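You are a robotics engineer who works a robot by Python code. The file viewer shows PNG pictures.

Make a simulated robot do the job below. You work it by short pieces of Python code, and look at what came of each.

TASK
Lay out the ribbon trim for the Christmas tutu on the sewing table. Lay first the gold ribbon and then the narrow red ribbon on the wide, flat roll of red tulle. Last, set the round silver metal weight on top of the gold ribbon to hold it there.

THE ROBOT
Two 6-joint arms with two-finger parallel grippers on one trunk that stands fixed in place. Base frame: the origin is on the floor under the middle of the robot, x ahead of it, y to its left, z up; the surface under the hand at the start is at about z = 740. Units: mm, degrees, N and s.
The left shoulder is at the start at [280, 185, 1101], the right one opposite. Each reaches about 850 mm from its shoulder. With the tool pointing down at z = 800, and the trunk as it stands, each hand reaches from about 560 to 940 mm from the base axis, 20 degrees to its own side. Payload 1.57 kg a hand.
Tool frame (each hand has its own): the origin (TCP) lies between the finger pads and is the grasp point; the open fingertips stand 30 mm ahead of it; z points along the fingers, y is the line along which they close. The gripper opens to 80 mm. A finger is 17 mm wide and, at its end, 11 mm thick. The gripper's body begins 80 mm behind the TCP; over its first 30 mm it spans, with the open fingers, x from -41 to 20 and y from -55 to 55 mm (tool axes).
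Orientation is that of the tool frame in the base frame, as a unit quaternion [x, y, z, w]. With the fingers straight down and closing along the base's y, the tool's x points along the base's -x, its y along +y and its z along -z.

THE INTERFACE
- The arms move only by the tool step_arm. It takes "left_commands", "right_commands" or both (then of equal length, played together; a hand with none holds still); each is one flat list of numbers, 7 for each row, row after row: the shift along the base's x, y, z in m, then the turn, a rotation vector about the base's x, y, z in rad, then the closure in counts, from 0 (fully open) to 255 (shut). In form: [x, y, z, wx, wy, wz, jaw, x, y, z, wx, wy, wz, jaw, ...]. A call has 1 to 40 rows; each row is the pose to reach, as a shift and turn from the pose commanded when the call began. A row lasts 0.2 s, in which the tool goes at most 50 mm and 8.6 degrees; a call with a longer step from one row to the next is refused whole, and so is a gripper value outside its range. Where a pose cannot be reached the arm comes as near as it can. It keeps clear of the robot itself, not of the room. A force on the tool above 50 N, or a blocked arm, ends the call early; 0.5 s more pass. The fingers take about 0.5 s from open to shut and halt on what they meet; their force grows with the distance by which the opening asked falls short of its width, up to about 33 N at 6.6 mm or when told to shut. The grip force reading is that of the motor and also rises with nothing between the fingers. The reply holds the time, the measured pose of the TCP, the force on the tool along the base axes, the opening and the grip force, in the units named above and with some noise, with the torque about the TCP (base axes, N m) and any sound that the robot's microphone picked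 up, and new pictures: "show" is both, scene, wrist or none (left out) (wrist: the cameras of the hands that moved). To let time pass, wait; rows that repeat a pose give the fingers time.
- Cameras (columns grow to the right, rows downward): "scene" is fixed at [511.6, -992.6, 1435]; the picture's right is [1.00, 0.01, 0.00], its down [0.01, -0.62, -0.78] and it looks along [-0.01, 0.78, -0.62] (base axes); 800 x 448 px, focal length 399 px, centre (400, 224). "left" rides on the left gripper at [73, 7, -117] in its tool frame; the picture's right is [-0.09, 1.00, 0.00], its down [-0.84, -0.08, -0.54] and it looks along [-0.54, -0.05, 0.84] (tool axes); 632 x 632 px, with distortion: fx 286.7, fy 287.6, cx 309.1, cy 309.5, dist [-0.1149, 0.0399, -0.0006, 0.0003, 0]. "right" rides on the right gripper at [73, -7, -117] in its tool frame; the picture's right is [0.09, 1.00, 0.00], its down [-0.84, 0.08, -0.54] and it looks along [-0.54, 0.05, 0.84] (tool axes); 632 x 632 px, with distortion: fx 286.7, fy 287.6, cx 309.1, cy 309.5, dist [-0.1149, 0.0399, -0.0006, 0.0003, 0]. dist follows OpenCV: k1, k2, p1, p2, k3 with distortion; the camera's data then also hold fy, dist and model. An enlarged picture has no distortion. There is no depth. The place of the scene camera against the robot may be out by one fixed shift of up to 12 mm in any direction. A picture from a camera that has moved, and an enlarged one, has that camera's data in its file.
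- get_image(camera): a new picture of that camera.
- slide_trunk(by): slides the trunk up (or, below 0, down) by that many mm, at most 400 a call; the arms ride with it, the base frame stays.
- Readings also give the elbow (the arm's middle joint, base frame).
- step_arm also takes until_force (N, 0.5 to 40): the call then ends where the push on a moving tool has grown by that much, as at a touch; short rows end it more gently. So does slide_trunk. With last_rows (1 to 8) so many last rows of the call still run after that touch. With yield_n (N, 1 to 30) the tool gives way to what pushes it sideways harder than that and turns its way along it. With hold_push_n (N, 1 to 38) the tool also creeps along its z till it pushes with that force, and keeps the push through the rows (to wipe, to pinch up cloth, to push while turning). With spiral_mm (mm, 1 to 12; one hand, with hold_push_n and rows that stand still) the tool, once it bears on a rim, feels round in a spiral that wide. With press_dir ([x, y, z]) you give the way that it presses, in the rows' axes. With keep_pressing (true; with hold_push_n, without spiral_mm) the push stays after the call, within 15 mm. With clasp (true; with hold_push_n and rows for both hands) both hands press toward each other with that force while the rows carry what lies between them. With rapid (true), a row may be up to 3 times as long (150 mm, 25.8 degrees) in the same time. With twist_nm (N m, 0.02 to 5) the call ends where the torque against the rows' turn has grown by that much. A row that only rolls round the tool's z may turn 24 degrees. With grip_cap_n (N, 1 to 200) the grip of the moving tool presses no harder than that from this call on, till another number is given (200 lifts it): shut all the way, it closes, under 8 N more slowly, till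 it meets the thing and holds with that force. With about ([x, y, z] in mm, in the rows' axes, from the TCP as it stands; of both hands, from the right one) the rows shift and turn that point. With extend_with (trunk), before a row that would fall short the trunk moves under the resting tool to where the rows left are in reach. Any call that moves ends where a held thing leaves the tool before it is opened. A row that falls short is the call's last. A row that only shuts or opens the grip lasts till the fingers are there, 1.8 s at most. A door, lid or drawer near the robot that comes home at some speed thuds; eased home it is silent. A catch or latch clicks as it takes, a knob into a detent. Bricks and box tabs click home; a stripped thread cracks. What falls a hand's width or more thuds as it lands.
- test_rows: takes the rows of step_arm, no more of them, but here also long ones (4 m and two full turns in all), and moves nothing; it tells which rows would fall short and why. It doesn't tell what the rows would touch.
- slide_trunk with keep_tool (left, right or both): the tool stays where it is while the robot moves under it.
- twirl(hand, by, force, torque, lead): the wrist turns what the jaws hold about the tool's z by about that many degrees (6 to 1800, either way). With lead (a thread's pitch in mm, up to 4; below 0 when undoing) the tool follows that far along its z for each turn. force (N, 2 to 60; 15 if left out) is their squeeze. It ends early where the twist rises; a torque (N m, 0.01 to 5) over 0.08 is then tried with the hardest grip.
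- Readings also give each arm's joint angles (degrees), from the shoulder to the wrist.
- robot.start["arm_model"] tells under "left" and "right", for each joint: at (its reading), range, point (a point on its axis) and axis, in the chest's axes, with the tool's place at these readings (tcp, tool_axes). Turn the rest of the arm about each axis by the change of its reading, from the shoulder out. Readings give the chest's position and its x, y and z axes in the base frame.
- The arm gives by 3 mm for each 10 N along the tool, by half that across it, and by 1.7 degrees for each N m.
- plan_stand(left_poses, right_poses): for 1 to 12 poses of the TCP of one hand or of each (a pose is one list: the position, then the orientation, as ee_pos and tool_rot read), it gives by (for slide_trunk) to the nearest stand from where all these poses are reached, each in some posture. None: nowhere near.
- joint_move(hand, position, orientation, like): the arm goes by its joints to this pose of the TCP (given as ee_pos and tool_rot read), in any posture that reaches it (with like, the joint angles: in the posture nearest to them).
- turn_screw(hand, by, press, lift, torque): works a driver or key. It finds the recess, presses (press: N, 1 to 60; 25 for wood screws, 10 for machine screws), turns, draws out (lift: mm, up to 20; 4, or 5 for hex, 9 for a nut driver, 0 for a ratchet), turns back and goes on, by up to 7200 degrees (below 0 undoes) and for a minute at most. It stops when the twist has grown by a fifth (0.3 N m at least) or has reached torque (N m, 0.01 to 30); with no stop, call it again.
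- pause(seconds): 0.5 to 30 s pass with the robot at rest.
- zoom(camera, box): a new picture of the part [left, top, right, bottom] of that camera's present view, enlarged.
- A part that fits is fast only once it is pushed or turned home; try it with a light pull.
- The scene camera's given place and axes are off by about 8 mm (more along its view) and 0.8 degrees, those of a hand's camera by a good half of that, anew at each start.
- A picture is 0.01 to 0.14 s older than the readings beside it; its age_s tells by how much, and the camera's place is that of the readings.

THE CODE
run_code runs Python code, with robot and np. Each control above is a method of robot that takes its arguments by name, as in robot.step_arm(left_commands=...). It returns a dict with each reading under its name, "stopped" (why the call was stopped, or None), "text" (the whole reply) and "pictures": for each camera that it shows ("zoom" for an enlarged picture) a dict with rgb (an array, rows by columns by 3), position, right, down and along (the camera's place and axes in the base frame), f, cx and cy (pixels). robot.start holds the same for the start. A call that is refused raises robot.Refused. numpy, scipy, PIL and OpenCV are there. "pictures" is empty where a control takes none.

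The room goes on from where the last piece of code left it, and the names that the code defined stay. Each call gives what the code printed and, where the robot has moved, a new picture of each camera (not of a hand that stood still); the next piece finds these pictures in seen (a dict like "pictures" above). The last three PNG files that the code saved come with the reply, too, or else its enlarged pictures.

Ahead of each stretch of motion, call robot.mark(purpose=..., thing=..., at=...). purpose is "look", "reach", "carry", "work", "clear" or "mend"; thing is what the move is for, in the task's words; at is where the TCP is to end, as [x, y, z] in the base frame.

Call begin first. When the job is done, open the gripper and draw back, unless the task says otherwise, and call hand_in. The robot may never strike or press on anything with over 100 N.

Request:
begin()

```text
The code runs in /workdir/runs/start0.
time: 0.0
left_ee_pos: [538.5, 70.5, 970.5]
left_tool_rot: [0.0, 1.0, 0.001, 0.0]
left_force: [-0.6, 0.1, 0.0]
left_ft_torque: [0.03, 0.03, -0.04]
left_finger_gap: 79.9
left_grasp_force: 0.0
left_joint angles: [-24.1, 9.9, 0.0, 136.6, -0.2, 33.5, 24.2]
left_elbow: [363.0, 149.4, 1418.2]
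right_ee_pos: [479.1, -376.7, 1015.1]
right_tool_rot: [0.0, 1.0, 0.0, 0.001]
right_force: [-0.2, 0.5, -0.4]
right_ft_torque: [0.0, 0.0, 0.02]
right_finger_gap: 80.3
right_grasp_force: 0.1
right_joint angles: [43.8, 2.6, 0.0, 134.1, 0.0, 43.3, -43.8]
right_elbow: [314.8, -219.5, 1425.5]
trunk travel left (down, up): [-696.0, 294.0]
chest position: [280.4, 0.6, 1100.2]
chest axes: [[1.0, -0.0002, -0.0001], [0.0002, 1.0, 0.0], [0.0001, 0.0, 1.0]]
at 0 s; pictures: scene, right, left
```

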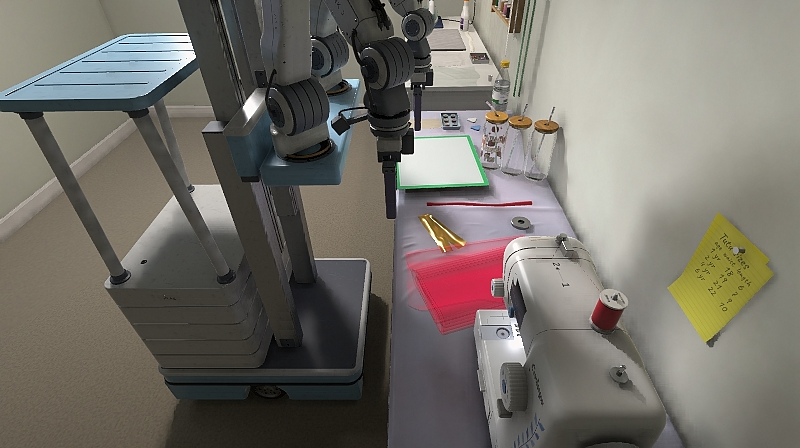

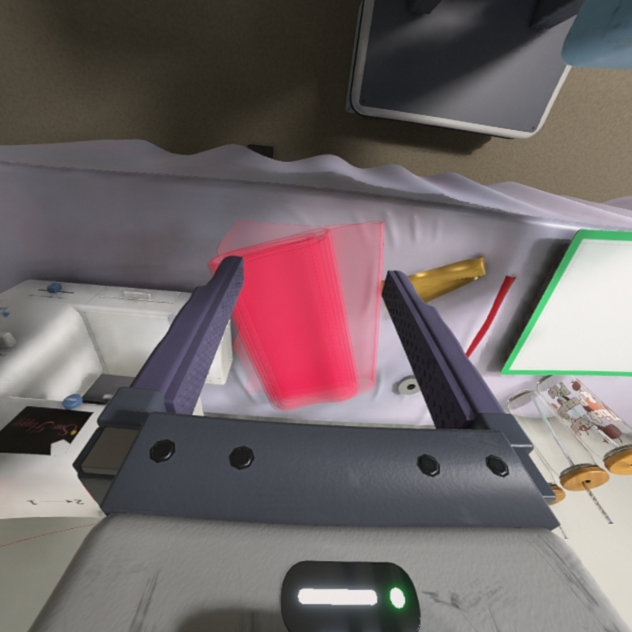

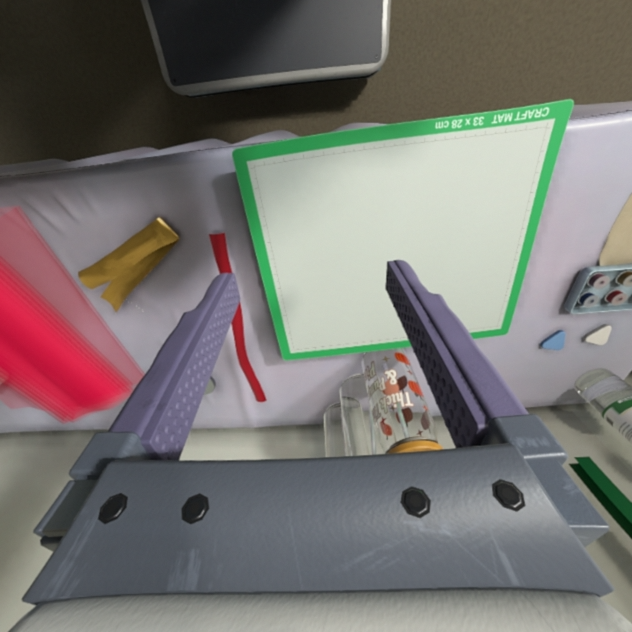

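```python
from PIL import Image
print(robot.start.keys())
for k,v in robot.start['pictures'].items():
    print(k,{a:b for a,b in v.items() if a!='rgb'})
z1=robot.zoom(camera='scene',box=[390,180,570,350])
z2=robot.zoom(camera='scene',box=[405,190,485,265])
z3=robot.zoom(camera='scene',box=[490,190,550,240])
for z in (z1,z2,z3):
    print({a:b for a,b in z['pictures']['zoom'].items() if a!='rgb'}, z['pictures']['zoom']['rgb'].shape)
```

```text
dict_keys(['stopped', 'text', 'time', 'left_ee_pos', 'left_tool_rot', 'left_force', 'left_ft_torque', 'left_finger_gap', 'left_grasp_force', 'left_joint angles', 'left_elbow', 'right_ee_pos', 'right_tool_rot', 'right_force', 'right_ft_torque', 'right_finger_gap', 'right_grasp_force', 'right_joint angles', 'right_elbow', 'trunk travel left (down, up)', 'chest position', 'chest axes', 'pictures', 'arm_model'])
scene {'position': array([ 511.6, -992.6, 1435. ]), 'right': array([0.9999, 0.0134, 0.    ]), 'down': array([ 0.0084, -0.6235, -0.7818]), 'along': array([-0.0105,  0.7817, -0.6235]), 'f': 398.7, 'cx': 400.0, 'cy': 224.0, 'age_s': 0.068}
right {'position': array([ 406.6, -381.7, 1134. ]), 'right': array([-9.110e-02,  9.959e-01,  6.000e-04]), 'down': array([0.8369, 0.0762, 0.542 ]), 'along': array([ 0.5396,  0.0498, -0.8405]), 'f': 286.7, 'cx': 309.1, 'cy': 309.5, 'fy': 287.6, 'dist': array([-0.1149,  0.0399, -0.0006,  0.0003,  0.    ]), 'model': 'radial', 'age_s': 0.043}
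left {'position': array([ 464. ,   77.3, 1088.8]), 'right': array([0.0922, 0.9957, 0.0018]), 'down': array([ 0.8363, -0.0784,  0.5425]), 'along': array([ 0.5403, -0.0485, -0.84  ]), 'f': 286.7, 'cx': 309.1, 'cy': 309.5, 'fy': 287.6, 'dist': array([-0.1149,  0.0399, -0.0006,  0.0003,  0.    ]), 'model': 'radial', 'age_s': 0.022}
{'position': array([ 511.6, -992.6, 1435. ]), 'right': array([0.9999, 0.0134, 0.    ]), 'down': array([ 0.0084, -0.6235, -0.7818]), 'along': array([-0.0105,  0.7817, -0.6235]), 'f': 1050.6, 'cx': 189.2, 'cy': 116.0, 'age_s': 0.068} (448, 800, 3)
{'position': array([ 511.6, -992.6, 1435. ]), 'right': array([0.9999, 0.0134, 0.    ]), 'down': array([ 0.0084, -0.6235, -0.7818]), 'along': array([-0.0105,  0.7817, -0.6235]), 'f': 2381.4, 'cx': 131.2, 'cy': 203.1, 'age_s': 0.068} (448, 800, 3)
{'position': array([ 511.6, -992.6, 1435. ]), 'right': array([0.9999, 0.0134, 0.    ]), 'down': array([ 0.0084, -0.6235, -0.7818]), 'along': array([-0.0105,  0.7817, -0.6235]), 'f': 3572.2, 'cx': -675.2, 'cy': 304.6, 'age_s': 0.068} (448, 800, 3)
at 0 s; pictures: 002_zoom.png, 003_zoom.png, 004_zoom.png
```

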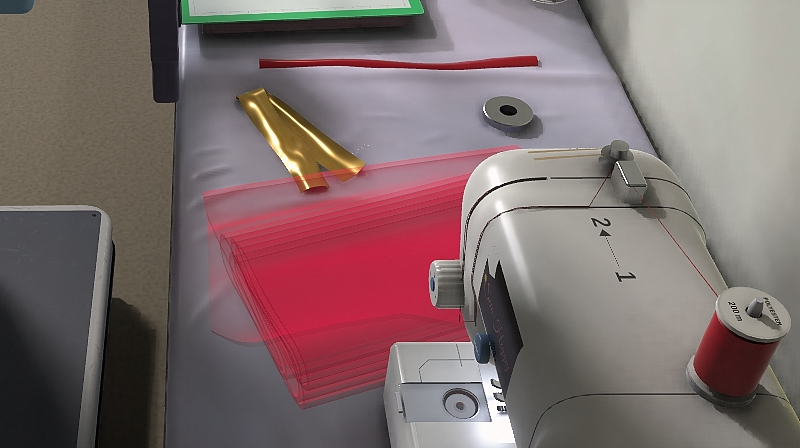

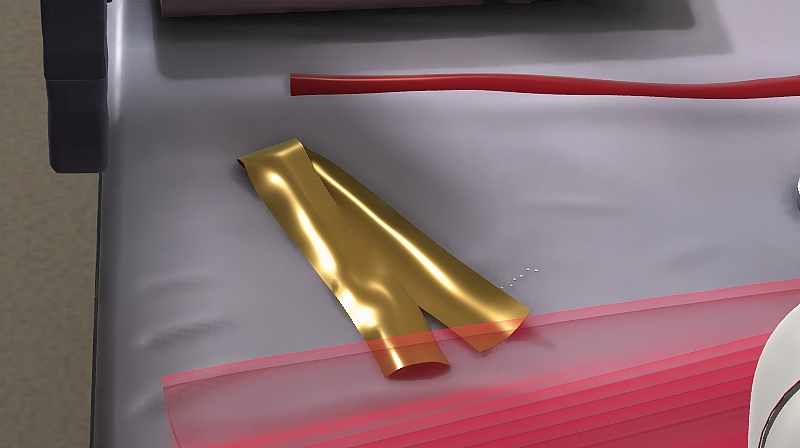

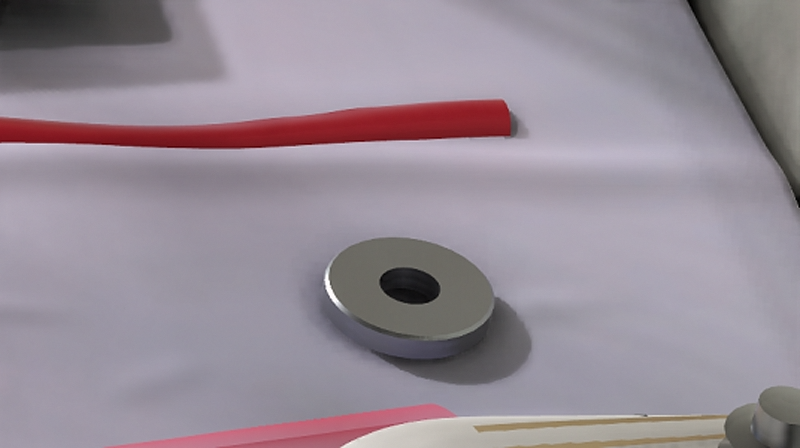

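```python
zl=robot.zoom(camera='left',box=[0,170,290,440])
zr=robot.zoom(camera='right',box=[190,200,430,430])
zr2=robot.zoom(camera='right',box=[370,230,540,410])
for z in (zl,zr,zr2):
    print({a:b for a,b in z['pictures']['zoom'].items() if a!='rgb'}, z['pictures']['zoom']['rgb'].shape)
print(robot.start['arm_model'])
```

```text
{'position': array([ 464. ,   77.3, 1088.8]), 'right': array([0.0922, 0.9957, 0.0018]), 'down': array([ 0.8363, -0.0784,  0.5425]), 'along': array([ 0.5403, -0.0485, -0.84  ]), 'f': 569.3, 'cx': 669.8, 'cy': 324.7, 'age_s': 0.022} (632, 632, 3)
{'position': array([ 406.6, -381.7, 1134. ]), 'right': array([-9.110e-02,  9.959e-01,  6.000e-04]), 'down': array([0.8369, 0.0762, 0.542 ]), 'along': array([ 0.5396,  0.0498, -0.8405]), 'f': 726.1, 'cx': 313.7, 'cy': 300.7, 'age_s': 0.043} (632, 632, 3)
{'position': array([ 406.6, -381.7, 1134. ]), 'right': array([-9.110e-02,  9.959e-01,  6.000e-04]), 'down': array([0.8369, 0.0762, 0.542 ]), 'along': array([ 0.5396,  0.0498, -0.8405]), 'f': 939.7, 'cx': -191.5, 'cy': 277.9, 'age_s': 0.043} (632, 632, 3)
{'left': {'at': [-24.1, 9.92, 0.0, 136.62, -0.18, 33.47, 24.22], 'range': [[-112.0, 112.0], [-18.0, 155.0], [0.0, 0.0], [2.0, 147.0], [-164.0, 164.0], [-115.0, 115.0], [-172.0, 172.0]], 'point': [[-0.1, 185.0, -99.9], [-0.1, 185.0, 0.1], [15.4, 178.1, 97.2], [83.5, 147.7, 317.7], [157.5, 114.6, 259.5], [257.2, 70.0, 94.1], [257.2, 70.1, 24.1]], 'axis': [[-0.0001, 0.0, 1.0], [0.4083, 0.9128, 0.0], [0.0, 0.0, 0.0], [0.4083, 0.9128, 0.0], [-0.5033, 0.2251, 0.8343], [0.4107, 0.9118, 0.0017], [-0.0006, -0.0016, 1.0]], 'slides': [False, False, False, False, False, False, False], 'tcp': [257.3, 70.3, -130.9], 'tool_axes': [[-1.0, 0.0004, -0.0006], [0.0004, 1.0, 0.0016], [0.0006, 0.0016, -1.0]]}, 'right': {'at':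 [43.84, 2.6, 0.0, 134.13, -0.01, 43.27, -43.82], 'range': [[-112.0, 112.0], [-18.0, 155.0], [0.0, 0.0], [2.0, 147.0], [-164.0, 164.0], [-115.0, 115.0], [-172.0, 172.0]], 'point': [[-0.1, -185.0, -99.9], [-0.1, -185.0, 0.1], [3.1, -188.1, 98.6], [36.2, -219.8, 326.8], [101.0, -282.0, 283.2], [199.0, -376.1, 139.0], [199.0, -376.1, 69.0]], 'axis': [[0.0001, 0.0, -1.0], [0.6926, 0.7213, 0.0], [0.0, 0.0, 0.0], [0.6926, 0.7213, 0.0], [0.4945, -0.4748, -0.728], [0.6925, 0.7214, -0.0001], [0.0, -0.0002, -1.0]], 'slides': [False, False, False, False, False, False, False], 'tcp': [199.0, -376.1, -86.0], 'tool_axes': [[-1.0, 0.0001, 0.0], [0.0001, 1.0, -0.0002], [0.0, -0.0002, -1.0]]}}
at 0 s; pictures: 005_zoom.png, 006_zoom.png, 007_zoom.png
```

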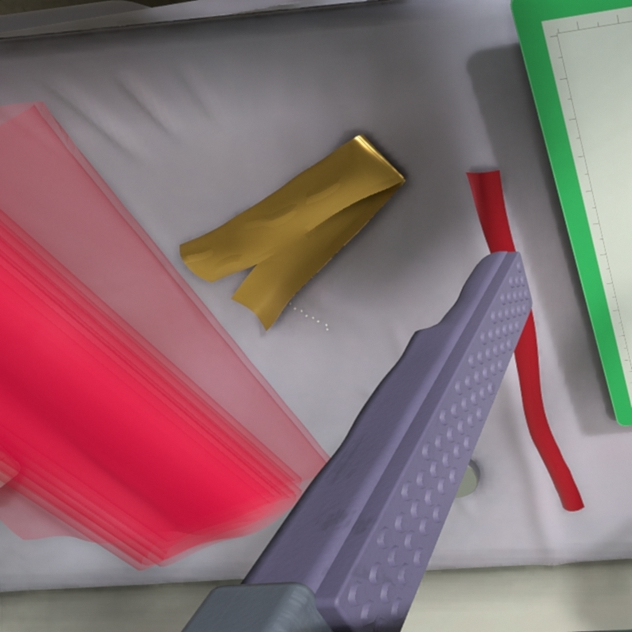

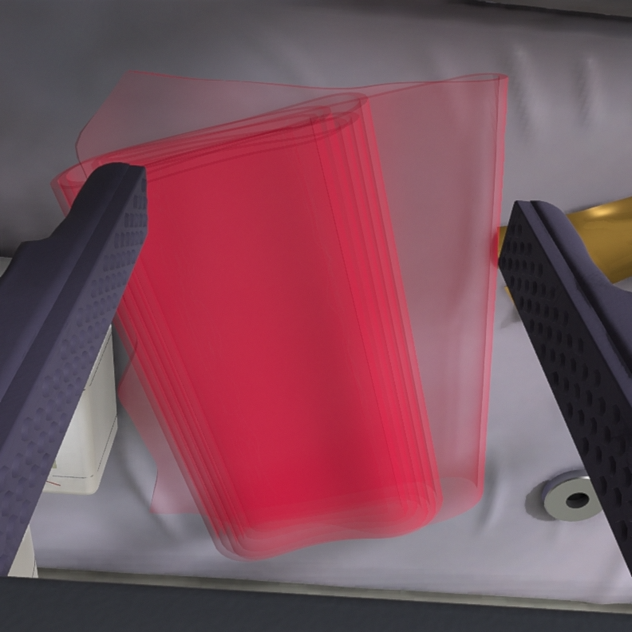

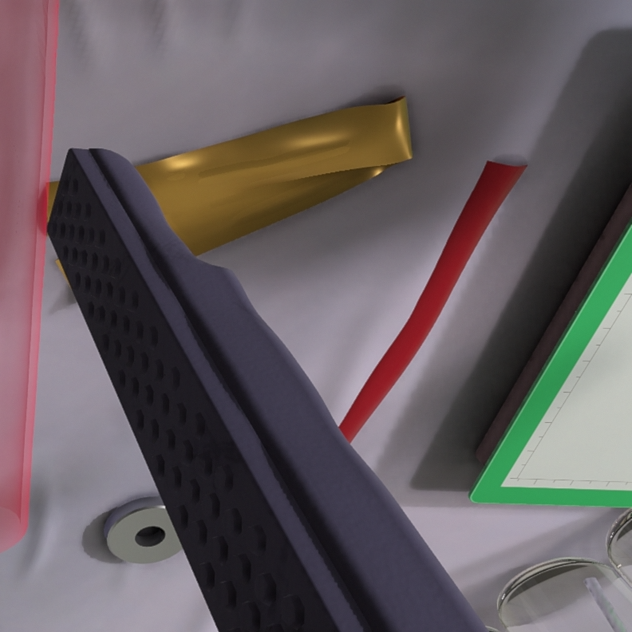

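```python
import cv2
from scipy.spatial.transform import Rotation as Rot
def ray(p,u,v):
    if 'dist' in p:
        K=np.array([[p['f'],0,p['cx']],[0,p.get('fy',p['f']),p['cy']],[0,0,1]])
        x,y=cv2.undistortPointsIter(np.array([[[u,v]]],float),K,np.array(p['dist'],float),None,None,(cv2.TERM_CRITERIA_COUNT|cv2.TERM_CRITERIA_EPS,50,1e-9))[0,0]
    else:
        x=(u-p['cx'])/p['f'];y=(v-p['cy'])/p['f']
    d=np.array(p['right'])*x+np.array(p['down'])*y+np.array(p['along'])
    return np.array(p['position'],float),d/np.linalg.norm(d)
def onz(p,u,v,z):
    o,d=ray(p,u,v);return o+d*(z-o[2])/d[2]
def tri(*obs):
    A=np.zeros((3,3));b=np.zeros(3);rs=[]
    for p,u,v in obs:
        o,d=ray(p,u,v);M=np.eye(3)-np.outer(d,d);A+=M;b+=M@o;rs.append((o,M))
    X=np.linalg.solve(A,b)
    return X.round(1),[round(float(np.linalg.norm(M@(X-o))),1) for o,M in rs]
def proj(p,X):
    d=np.array(X,float)-p['position'];z=d@p['along'];x=d@p['right']/z;y=d@p['down']/z
    if 'dist' in p:
        k1,k2,p1,p2,k3=p['dist'];r2=x*x+y*y;s=1+k1*r2+k2*r2*r2
        x,y=x*s+2*p1*x*y+p2*(r2+2*x*x),y*s+p1*(r2+2*y*y)+2*p2*x*y
    return np.array([p['cx']+p['f']*x,p['cy']+p.get('fy',p['f'])*y])
S1,S2,S3=[z['pictures']['zoom'] for z in (z1,z2,z3)]
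L1,R1,R2=[z['pictures']['zoom'] for z in (zl,zr,zr2)]
print('gold fold near',tri((S2,240,160),(L1,359,135),(R2,404,97)))
print('gold fold far',tri((S2,298,138),(L1,405,179),(R2,412,158)))
print('gold endA1',tri((S2,387,378),(L1,180,246)))
print('gold endA2',tri((S2,450,366),(L1,208,283)))
print('gold endB1',tri((S2,481,351),(L1,232,298)))
print('gold endB2',tri((S2,531,311),(L1,267,330)))
print('red near -y',tri((S2,291,96),(L1,467,172),(R2,487,161)))
print('red near +y',tri((S2,291,75),(L1,499,170),(R2,527,166)))
print('red far -y',tri((S3,511,135),(L1,563,508)))
print('red far +y',tri((S3,507,102),(L1,584,507)))
print('weight',tri((S3,409,285),(R1,577,500),(R2,151,537)))
print('tulle flap corner near',tri((S1,204,194),(L1,40,102),(R1,505,75)))
print('tulle roll near +y',tri((S1,222,235),(R1,364,97)))
print('tulle roll near -y',tri((S1,300,405),(R1,53,182)))
print('tulle roll far -y',tri((L1,145,568),(R1,228,553)))
print('tulle roll far +y',tri((L1,300,492),(R1,438,510)))
for n,(u,v) in dict(a=(359,135),b=(405,179),c=(180,246),d=(208,283),e=(232,298),f=(267,330),r0=(483,172),r1=(500,245),r2=(524,345),r3=(533,420),r4=(573,508)).items():
    print(n,onz(L1,u,v,742).round(1))
```

```text
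gold fold near (array([ 540.5, -109.3,  752. ]), [10.8, 6.8, 4.3])
gold fold far (array([568.6, -92.1, 751.2]), [11.0, 6.7, 4.5])
gold endA1 (array([ 600.9, -254.4,  750.1]), [8.8, 8.8])
gold endA2 (array([ 627.9, -249.2,  752. ]), [8.7, 8.7])
gold endB1 (array([ 641.5, -239.7,  751.6]), [9.3, 9.3])
gold endB2 (array([ 664.7, -222.1,  758.6]), [8.8, 8.8])
red near -y (array([568. , -54.6, 748.2]), [10.1, 6.0, 4.6])
red near +y (array([568.9, -35.1, 747.3]), [9.9, 6.0, 4.1])
red far -y (array([876.1, -54.3, 753.2]), [8.4, 8.4])
red far +y (array([879. , -35.6, 752.2]), [9.3, 9.3])
weight (array([ 826.4, -134.1,  747.7]), [12.4, 6.7, 5.7])
tulle flap corner near (array([ 505.2, -271.6,  761.6]), [11.2, 6.7, 5.3])
tulle roll near +y (array([ 522.6, -344.1,  780.4]), [9.6, 9.6])
tulle roll near -y (array([ 584.4, -507.5,  766.2]), [5.1, 5.1])
tulle roll far -y (array([ 852.5, -403.4,  792.8]), [3.6, 3.6])
tulle roll far +y (array([ 802.6, -255.5,  775.5]), [3.3, 3.3])
a [ 535.7 -114.8  742. ]
b [564.3 -96.7 742. ]
c [ 594.7 -261.1  742. ]
d [ 623.1 -257.4  742. ]
e [ 636.1 -247.   742. ]
f [ 664.2 -235.3  742. ]
r0 [564.5 -47.3 742. ]
r1 [613.7 -49.3 742. ]
r2 [694.8 -52.1 742. ]
r3 [768.5 -61.9 742. ]
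r4 [877.6 -49.3 742. ]
at 0 s; pictures: none, as the robot has not moved
```

```python
print('gold fold near',tri((L1,359,135),(R2,404,97)))
print('gold fold far',tri((L1,405,179),(R2,412,158)))
print('red near -y',tri((L1,467,172),(R2,487,161)))
print('red near +y',tri((L1,499,170),(R2,527,166)))
print('tulle flap corner near',tri((L1,40,102),(R1,505,75)))
print('mat corner far',tri((robot.start['pictures']['left'],284,359),(robot.start['pictures']['right'],502,374)))
print('mat corner near',tri((robot.start['pictures']['left'],233,151),(robot.start['pictures']['right'],579,230)))
def projN(p,X):
    d=X-p['position'];z=d@p['along'];x=d@p['right']/z;y=d@p['down']/z
    if 'dist' in p:
        k1,k2,p1,p2,k3=p['dist'];r2=x*x+y*y;s=1+k1*r2+k2*r2*r2
        x,y=x*s+2*p1*x*y+p2*(r2+2*x*x),y*s+p1*(r2+2*y*y)+2*p2*x*y
    return p['cx']+p['f']*x,p['cy']+p.get('fy',p['f'])*y
def topview(p,z,xr=(450,950),yr=(-600,50),s=1.5,name=None,grid=50):
    # picture: up = +x, left = +y
    xs=np.arange(xr[1],xr[0],-1/s);ys=np.arange(yr[1],yr[0],-1/s)
    X=np.stack(np.broadcast_arrays(xs[:,None],ys[None,:],float(z)),-1)
    u,v=projN(p,X)
    im=cv2.remap(np.ascontiguousarray(p['rgb']),u.astype(np.float32),v.astype(np.float32),cv2.INTER_CUBIC)
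    ov=im.copy()
    for x in range(int(np.ceil(xr[0]/grid)*grid),xr[1],grid):
        r=int((xr[1]-x)*s);cv2.line(ov,(0,r),(im.shape[1],r),(0,255,255),1);cv2.putText(im,str(x),(2,r-2),0,0.4,(255,255,0),1);cv2.putText(ov,str(x),(2,r-2),0,0.4,(255,255,0),1)
    for y in range(int(np.ceil(yr[0]/grid)*grid),yr[1],grid):
        c=int((yr[1]-y)*s);cv2.line(ov,(c,0),(c,im.shape[0]),(0,255,255),1);cv2.putText(im,str(y),(c+2,12),0,0.4,(255,255,0),1);cv2.putText(ov,str(y),(c+2,12),0,0.4,(255,255,0),1)
    im=cv2.addWeighted(im,0.7,ov,0.3,0)
    if name: Image.fromarray(im).save(name)
    return im
P0=robot.start['pictures']
topview(P0['left'],745,name='tl.png');topview(P0['right'],745,name='tr.png');topview(P0['right'],775,name='tr2.png');
```

```text
gold fold near (array([ 535.6, -110.8,  749.8]), [1.4, 1.4])
gold fold far (array([563.8, -93.8, 748.5]), [1.4, 1.4])
red near -y (array([563.9, -56.2, 744.8]), [1.1, 1.1])
red near +y (array([564.7, -36.5, 744.5]), [1.2, 1.2])
tulle flap corner near (array([ 500.3, -274.2,  758.2]), [1.4, 1.4])
mat corner far (array([751. ,  13.7, 771. ]), [0.8, 0.8])
mat corner near (array([ 4.760e+02, -6.000e-01,  7.682e+02]), [2.2, 2.2])
at 0 s; pictures: tl.png, tr.png, tr2.png
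```

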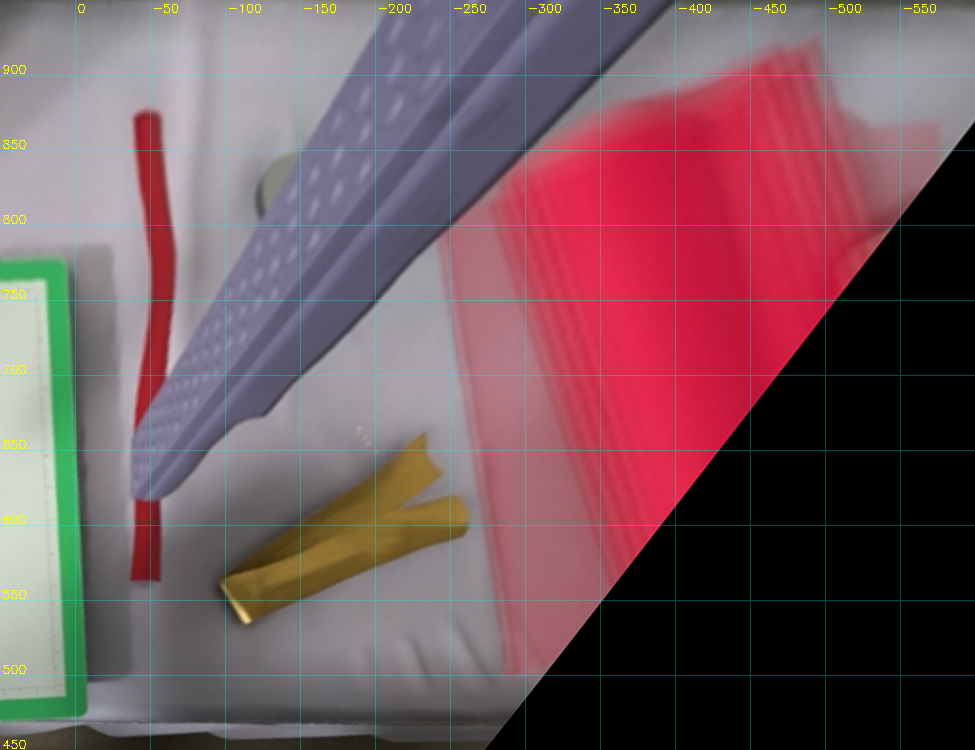

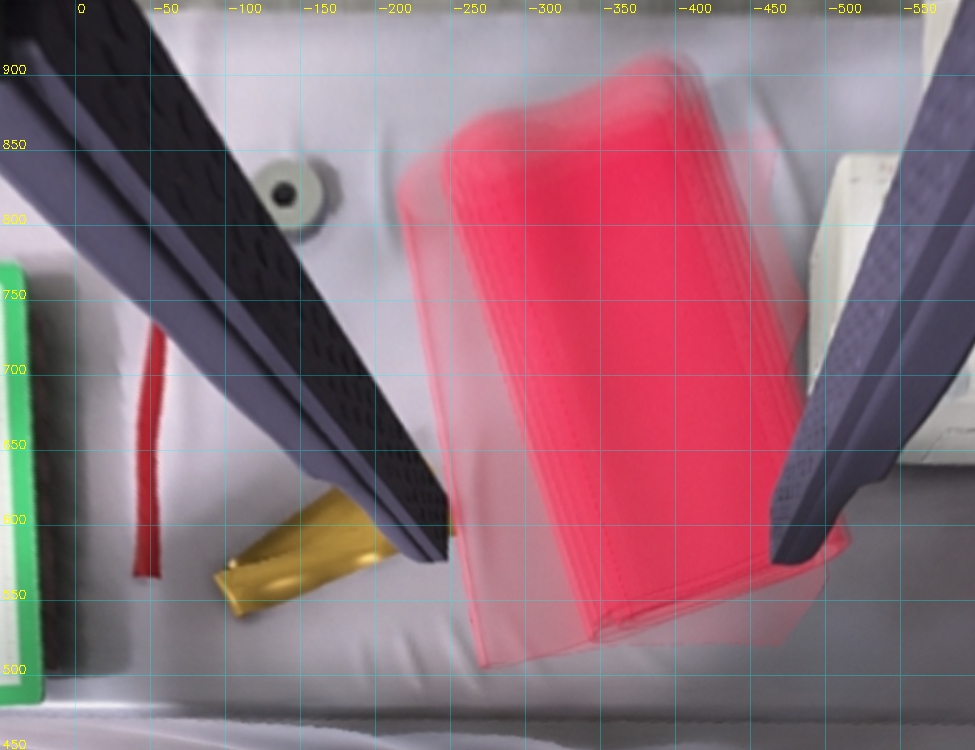

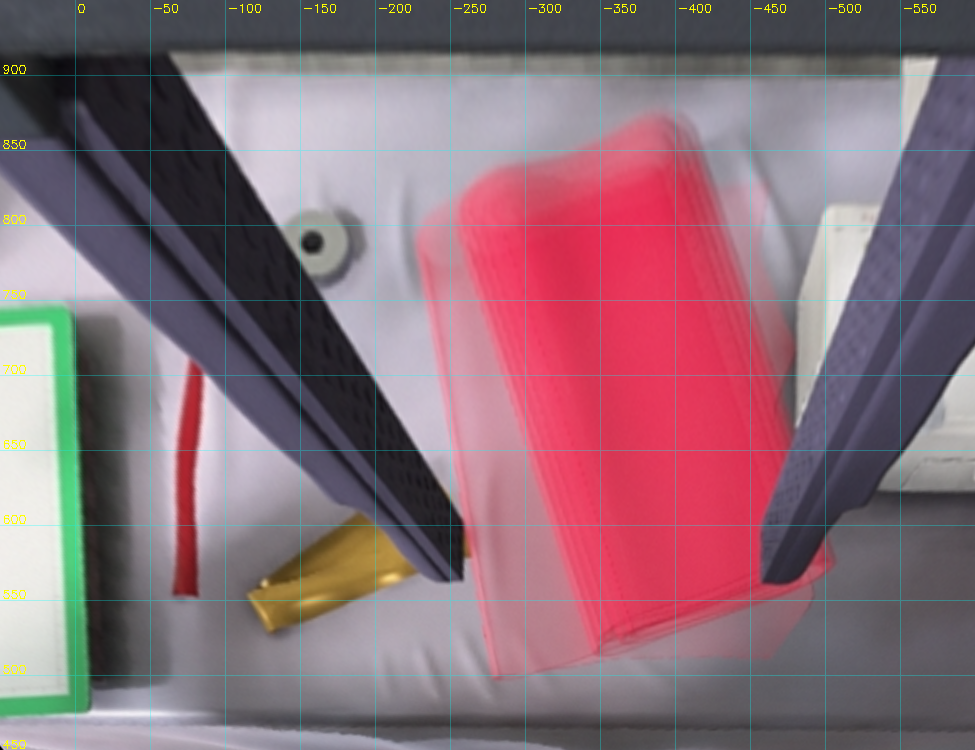

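```python
zm=robot.zoom(camera='right',box=[0,260,260,540])['pictures']['zoom']
zs=robot.zoom(camera='scene',box=[440,220,680,448])['pictures']['zoom']
zt=robot.zoom(camera='scene',box=[395,240,515,345])['pictures']['zoom']
print('blue knob',tri((S1,483,347),(P0['right'],73,402)))
print('base corner',tri((S1,392,345),(P0['right'],205,290)))
R0=Rot.from_quat([0,1,0,0])
def Ryaw(a): return Rot.from_euler('z',a,degrees=True)*R0
def pose(p,a): return list(map(float,p))+list(Ryaw(a).as_quat())
print(robot.plan_stand(right_poses=[pose((590,-170,771),-61),pose((590,-170,860),-61),pose((690,-345,815),17),pose((720,-55,771),0),pose((700,-410,815),17),pose((820,-138,772),0)])['text'])
```

```text
blue knob (array([ 668.7, -606.7,  954.1]), [7.3, 7.3])
base corner (array([ 629.4, -498.2,  808.7]), [28.5, 28.5])
by: 0.0
at 0 s; pictures: scene, 008_zoom.png, 009_zoom.png, 010_zoom.png
```

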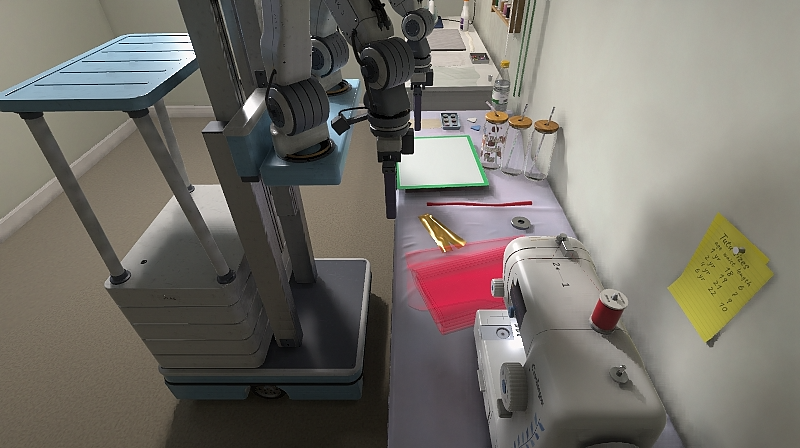

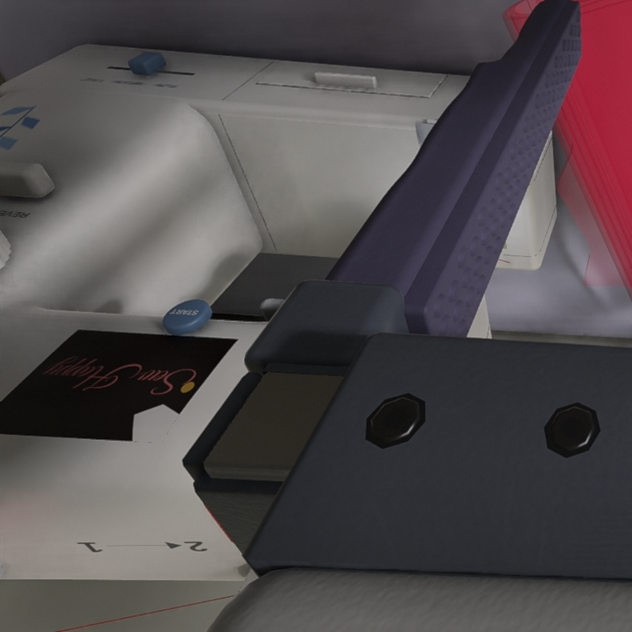

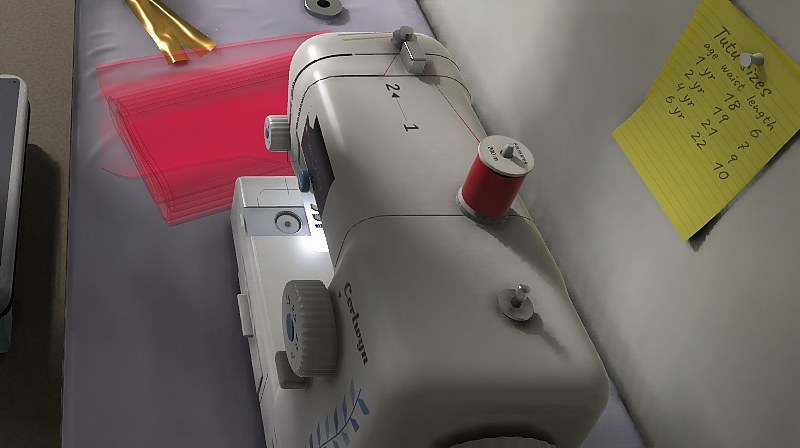

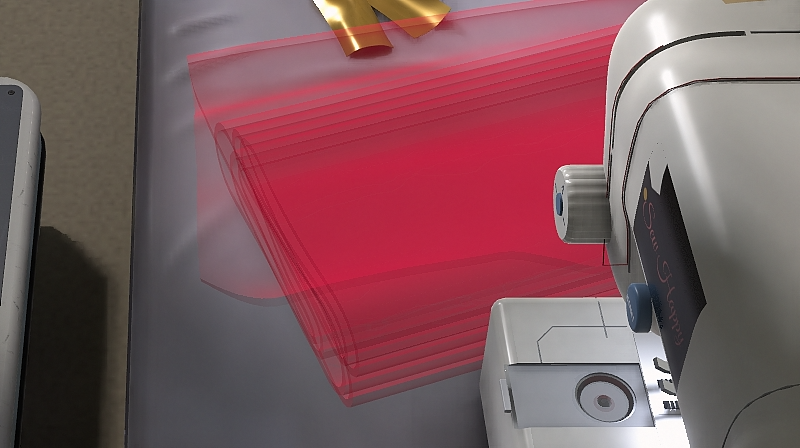

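```python
cmd={'p':np.array(robot.start['right_ee_pos'],float),'R':Rot.from_quat(robot.start['right_tool_rot']),'j':0}
def jaw(mm): return float(np.clip(255*(1-mm/80),0,255))
def mkrows(pts,R=None,j=None,v=38,w=6.5,nmin=2,blend=0.0,rot_span=(0,1),j_span=(0,1)):
    # smooth path from the commanded pose through pts (corners rounded), eased at both ends
    P=np.array([cmd['p']]+[np.array(p,float) for p in pts])
    if len(P)>2 and blend>0:
        Q=[P[0]]
        for a,b,c in zip(P[:-2],P[1:-1],P[2:]):
            la,lc=np.linalg.norm(b-a),np.linalg.norm(c-b)
            s=b+(a-b)/la*min(blend,la*0.5);e=b+(c-b)/lc*min(blend,lc*0.5)
            for t in np.linspace(0,1,12): Q.append((1-t)**2*s+2*t*(1-t)*b+t*t*e)
        Q.append(P[-1]);P=np.array(Q)
    L=np.r_[0,np.cumsum(np.linalg.norm(np.diff(P,axis=0),axis=1)+1e-9)]
    R=cmd['R'] if R is None else R;j=cmd['j'] if j is None else j
    rv=(R*cmd['R'].inv()).as_rotvec()
    n=nmin
    while True:
        t=np.arange(0,n+1)/n;s=0.5*(t*t*(3-2*t))+0.5*t
        pp=np.stack([np.interp(s*L[-1],L,P[:,k]) for k in range(3)],1)
        sr=np.clip((s-rot_span[0])/(rot_span[1]-rot_span[0]),0,1)
        sj=np.clip((s-j_span[0])/(j_span[1]-j_span[0]),0,1)
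        if np.linalg.norm(np.diff(pp,axis=0),axis=1).max()<=v and np.degrees(np.linalg.norm(rv))*np.diff(sr).max()<=w: break
        n+=1
    rows=[]
    for k in range(1,n+1):
        rows+=list((pp[k]-cmd['p'])/1000)+list(rv*sr[k])+[cmd['j']+(j-cmd['j'])*sj[k]]
    return [float(x) for x in rows],P[-1],R,j
def rep(r):
    print('stopped:',r['stopped'],'| t',r['time'],'pos',r['right_ee_pos'],'ypr',(Rot.from_quat(r['right_tool_rot'])*R0.inv()).as_euler('zyx',degrees=True).round(1),'F',r['right_force'],'T',r['right_ft_torque'],'gap',r['right_finger_gap'],'grip',r['right_grasp_force'])
    for l in r['text'].splitlines():
        if 'sound' in l.lower() or 'heard' in l.lower(): print(l)
def go(pts,R=None,j=None,v=38,w=6.5,nmin=2,blend=0.0,rot_span=(0,1),j_span=(0,1),test=False,**kw):
    rows,p,R,j=mkrows(pts,R,j,v,w,nmin,blend,rot_span,j_span)
    if test:
        print(len(rows)//7,'rows:',robot.test_rows(right_commands=rows)['text']);return
    r=robot.step_arm(right_commands=rows,**kw)
    cmd.update(p=p.copy(),R=R,j=j)
    if r['stopped']: cmd.update(p=np.array(r['right_ee_pos'],float))
    rep(r);return r
go([(560,-215,930),(586,-167,850)],Ryaw(-61),blend=60,test=True)
```

```text
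12 rows: every row is in reach
at 0 s; pictures: scene
```

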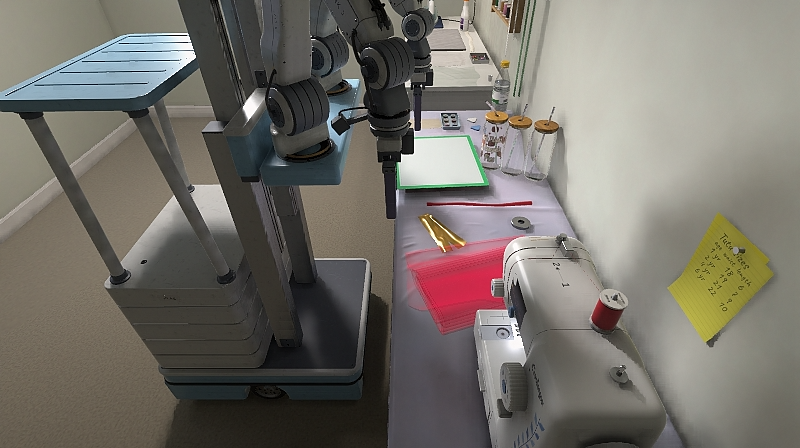

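```python
robot.mark(purpose='reach',thing='gold ribbon',at=[586,-167,772])
r=go([(586,-167,845)],Ryaw(-61))
```

```text
stopped: None | t 3.0 pos [587.1, -165.6, 845.3] ypr [-60.9   0.2  -0. ] F [0.5, -0.1, 0.2] T [0.01, -0.03, 0.01] gap 80.3 grip 0.0
at 3 s; pictures: scene, right
```

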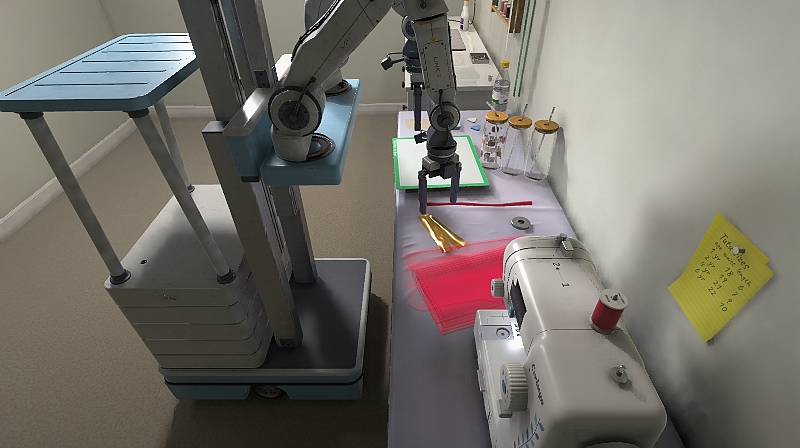

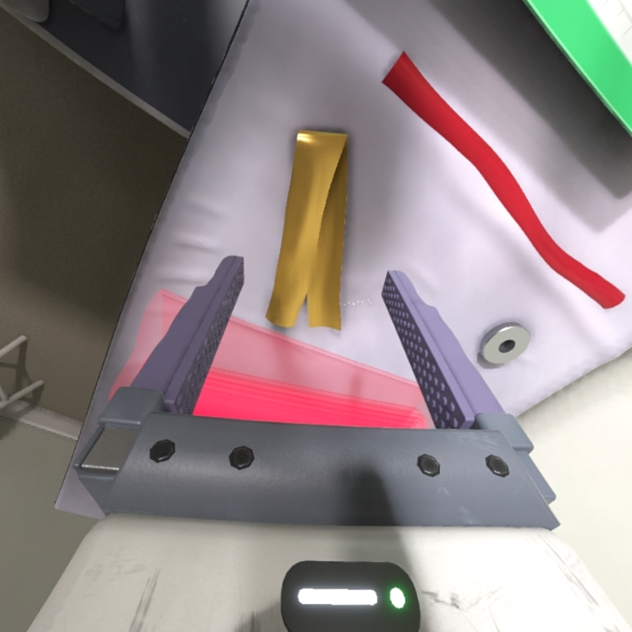

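```python
A=seen['right']
G=robot.zoom(camera='right',box=[200,115,420,345])['pictures']['zoom']
W=robot.zoom(camera='right',box=[465,305,545,385])['pictures']['zoom']
print('fold near',tri((A,298,131),(L1,359,135),(R2,404,97)))
print('fold far',tri((A,347,134),(L1,405,179),(R2,412,158)))
print('A1',tri((A,266,319),(L1,180,246)))
print('B2',tri((A,341,331),(L1,267,330)))
print('red near -y',tri((A,382,81),(L1,467,172),(R2,487,161)))
print('red near +y',tri((A,404,51),(L1,499,170),(R2,527,166)))
print('red far -y',tri((A,607,308),(L1,563,508)))
print('red far +y',tri((A,625,296),(L1,584,507)))
print('weight',tri((A,507,346),(R1,577,500)))
topview(A,746,xr=(500,700),yr=(-290,-70),s=4,grid=20,name='tg.png');
Image.fromarray(G['rgb']).save('g.png');Image.fromarray(W['rgb']).save('w.png')
```

```text
fold near (array([ 536.9, -109.9,  748.9]), [2.4, 2.8, 0.5])
fold far (array([564.9, -92.9, 748.1]), [2.1, 2.4, 0.6])
A1 (array([ 593. , -248.2,  753.7]), [3.1, 3.1])
B2 (array([ 649.3, -210.4,  770. ]), [1.1, 1.1])
red near -y (array([564.9, -55.7, 744.5]), [1.8, 2.1, 0.3])
red near +y (array([565.8, -36.2, 744.1]), [1.8, 2.2, 0.4])
red far -y (array([866.4, -54.9, 747.7]), [2.4, 2.4])
red far +y (array([871.7, -37.3, 743.8]), [2.2, 2.2])
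weight (array([ 817.1, -141. ,  748.6]), [0.1, 0.1])
at 3 s; pictures: tg.png, g.png, w.png
```

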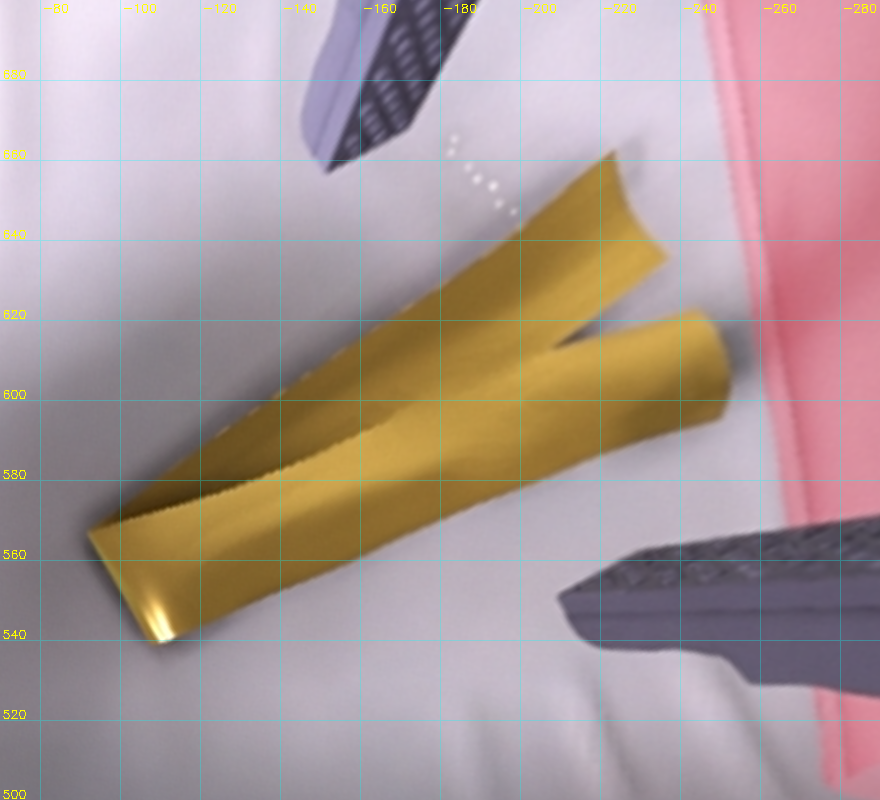

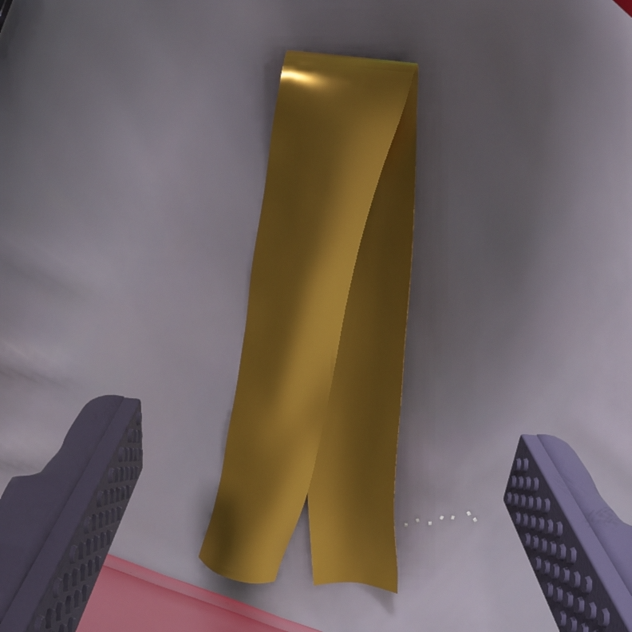

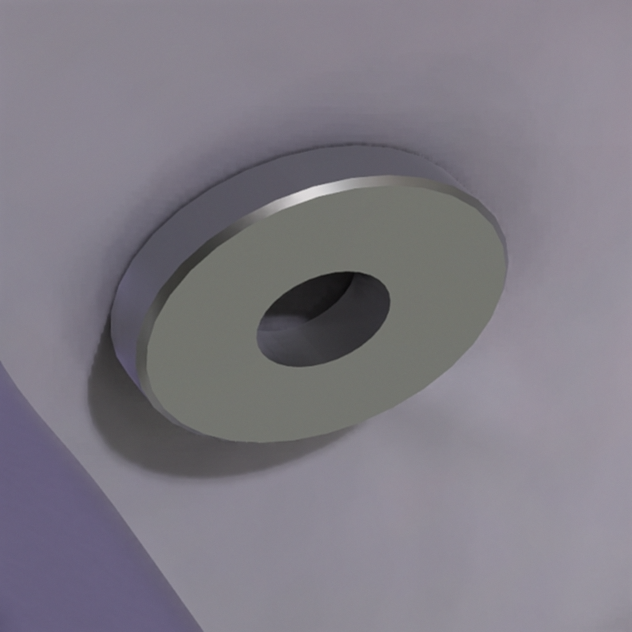

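```python
def touch(depth,step=1.0,f=2.5,**kw):
    n=int(round(depth/step));rows=[]
    for k in range(1,n+1): rows+=[0,0,-k*step/1000,0,0,0,cmd['j']]
    r=robot.step_arm(right_commands=[float(x) for x in rows],until_force=f,**kw)
    if r['stopped']: cmd['p'][2]=r['right_ee_pos'][2]
    else: cmd['p'][2]-=n*step
    rep(r);return r
r=go([(588.5,-166,777)],j=jaw(70),v=25)
r=touch(13)
print(r['text'])
```

```text
stopped: None | t 4.6 pos [588.6, -168.1, 776.3] ypr [-61.1   0.3   0. ] F [0.6, 0.1, -1.0] T [-0.01, 0.01, 0.0] gap 69.1 grip 0.1
stopped: stopped in row 9 (right hand): the force on the tool changed by as much as was asked; the commanded pose now lies on the row's line, as far along as the tool got | t 6.9 pos [587.7, -167.1, 770.6] ypr [-60.9   0.1   0.1] F [0.8, -0.5, -0.4] T [0.01, -0.06, -0.01] gap 69.1 grip 0.0
time: 6.9
left_ee_pos: [538.5, 70.6, 970.3]
left_tool_rot: [0.0, 1.0, 0.001, 0.0]
left_force: [-1.1, 0.6, 0.3]
left_ft_torque: [-0.03, 0.02, 0.03]
left_finger_gap: 79.9
left_grasp_force: 0.3
left_joint angles: [-24.1, 10.0, 0.0, 136.6, -0.2, 33.5, 24.2]
left_elbow: [367.2, 143.7, 1417.2]
right_ee_pos: [587.7, -167.1, 770.6]
right_tool_rot: [0.507, 0.862, 0.0, -0.001]
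right_force: [0.8, -0.5, -0.4]
right_ft_torque: [0.01, -0.06, -0.01]
right_finger_gap: 69.1
right_grasp_force: 0.0
right_joint angles: [-3.5, 49.7, 0.0, 130.1, 1.3, 0.3, 63.2]
right_elbow: [551.9, -171.8, 1287.7]
right joints allow a turn about the tool's z of: [270.0, -360.0]
trunk travel left (down, up): [-696.0, 294.0]
chest position: [280.4, 0.7, 1100.2]
chest axes: [[1.0, 0.0, -0.0001], [0.0, 1.0, 0.0], [0.0001, 0.0, 1.0]]
stopped in row 9 (right hand): the force on the tool changed by as much as was asked; the commanded pose now lies on the row's line, as far along as the tool got
at 7 s; pictures: scene, right
```

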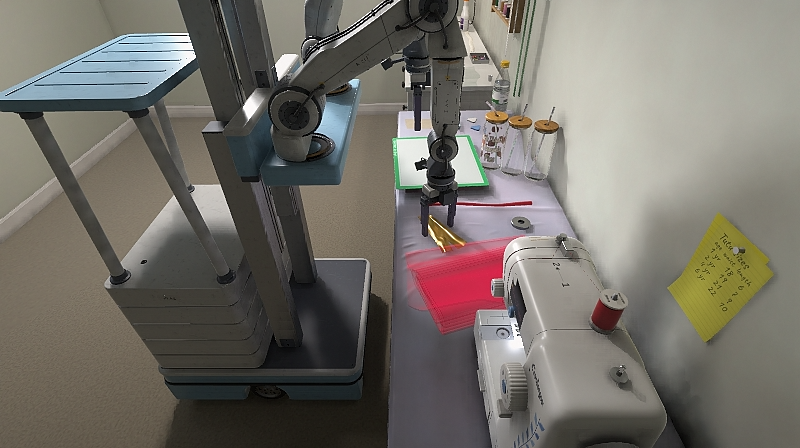

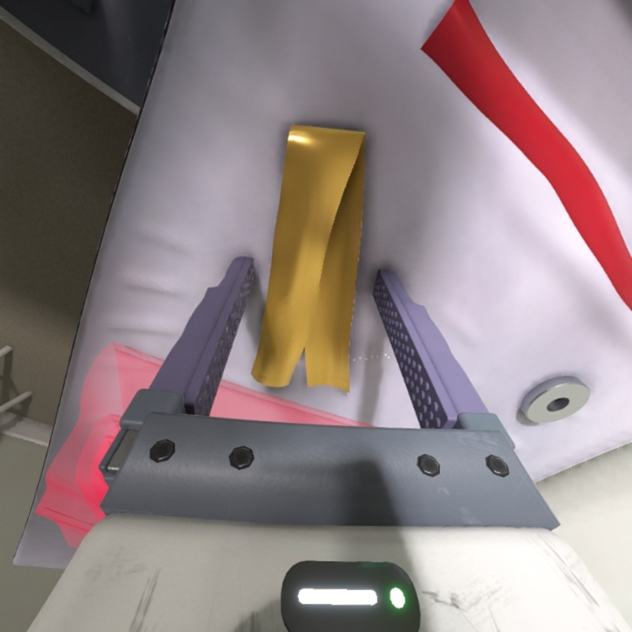

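```python
B=seen['right']
def grip(j,n=1,**kw):
    r=robot.step_arm(right_commands=[0,0,0,0,0,0,float(j)]*n,**kw);cmd['j']=j;rep(r);return r
r=grip(255,n=2,grip_cap_n=7)
```

```text
stopped: None | t 11.5 pos [587.7, -166.9, 770.5] ypr [-60.9   0.   -0. ] F [0.8, 0.7, 0.4] T [-0.02, -0.02, 0.0] gap 6.9 grip 18.5
at 12 s; pictures: scene, right
```

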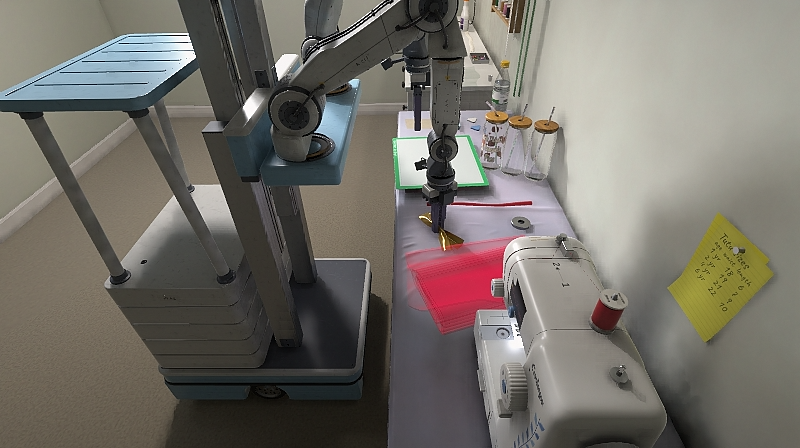

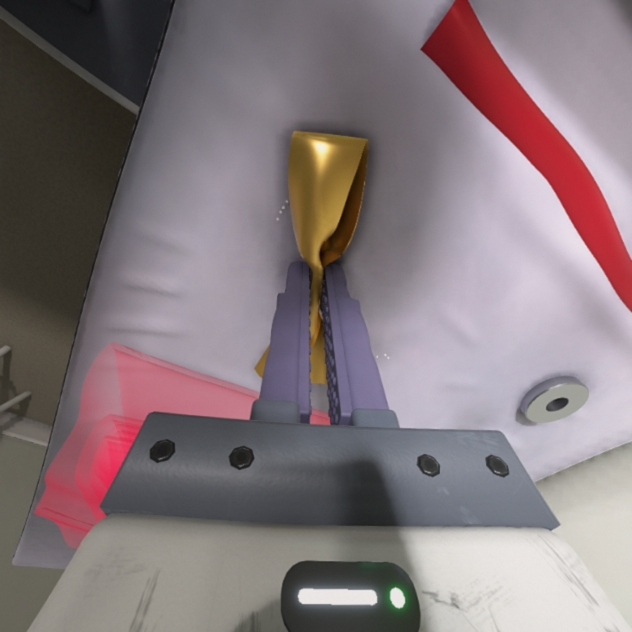

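```python
for z in (760,770,780):
    c=np.array([onz(R1,u,v,z) for u,v in [(366,99),(53,182),(220,549),(440,505)]])
    print(z,c[:,:2].round(0).tolist(),c.mean(0).round(0),np.degrees(np.arctan2(*(c[3]+c[2]-c[0]-c[1])[[1,0]])).round(1))
robot.mark(purpose='carry',thing='gold ribbon',at=[690,-392,815])
go([(588,-167,915),(690,-392,915)],Ryaw(18),blend=70,rot_span=(0.2,1),test=True)
```

```text
760 [[520.0, -344.0], [582.0, -511.0], [885.0, -412.0], [819.0, -249.0]] [ 701. -379.  760.] 17.8
770 [[517.0, -345.0], [577.0, -507.0], [872.0, -411.0], [808.0, -252.0]] [ 694. -379.  770.] 17.8
780 [[514.0, -346.0], [572.0, -504.0], [859.0, -410.0], [797.0, -256.0]] [ 686. -379.  780.] 17.8
19 rows: every row is in reach
at 12 s; pictures: scene
```

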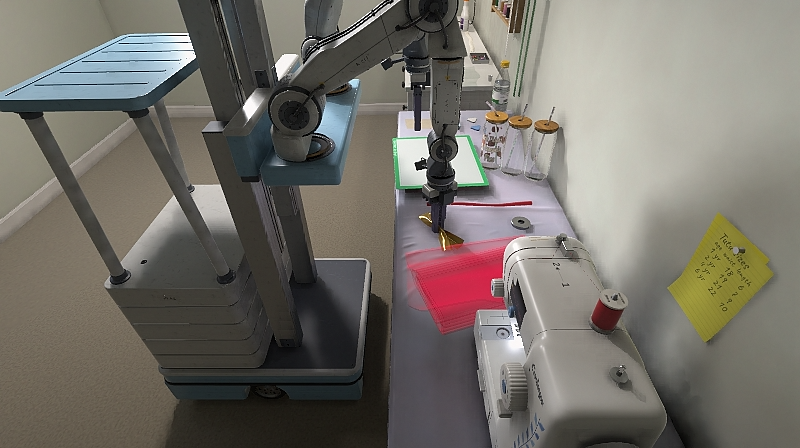

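```python
r=go([(588,-167,830),(603,-200,885)],Ryaw(-45),blend=40,rot_span=(0.45,1),v=25)
Z=robot.zoom(camera='scene',box=[395,150,515,270])['pictures']['zoom']
```

```text
stopped: None | t 13.5 pos [603.7, -198.8, 885.2] ypr [-45.    0.4   0.3] F [0.3, 0.4, -0.3] T [-0.01, 0.02, 0.0] gap 6.8 grip 18.0
at 14 s; pictures: scene, right, 027_zoom.png
```

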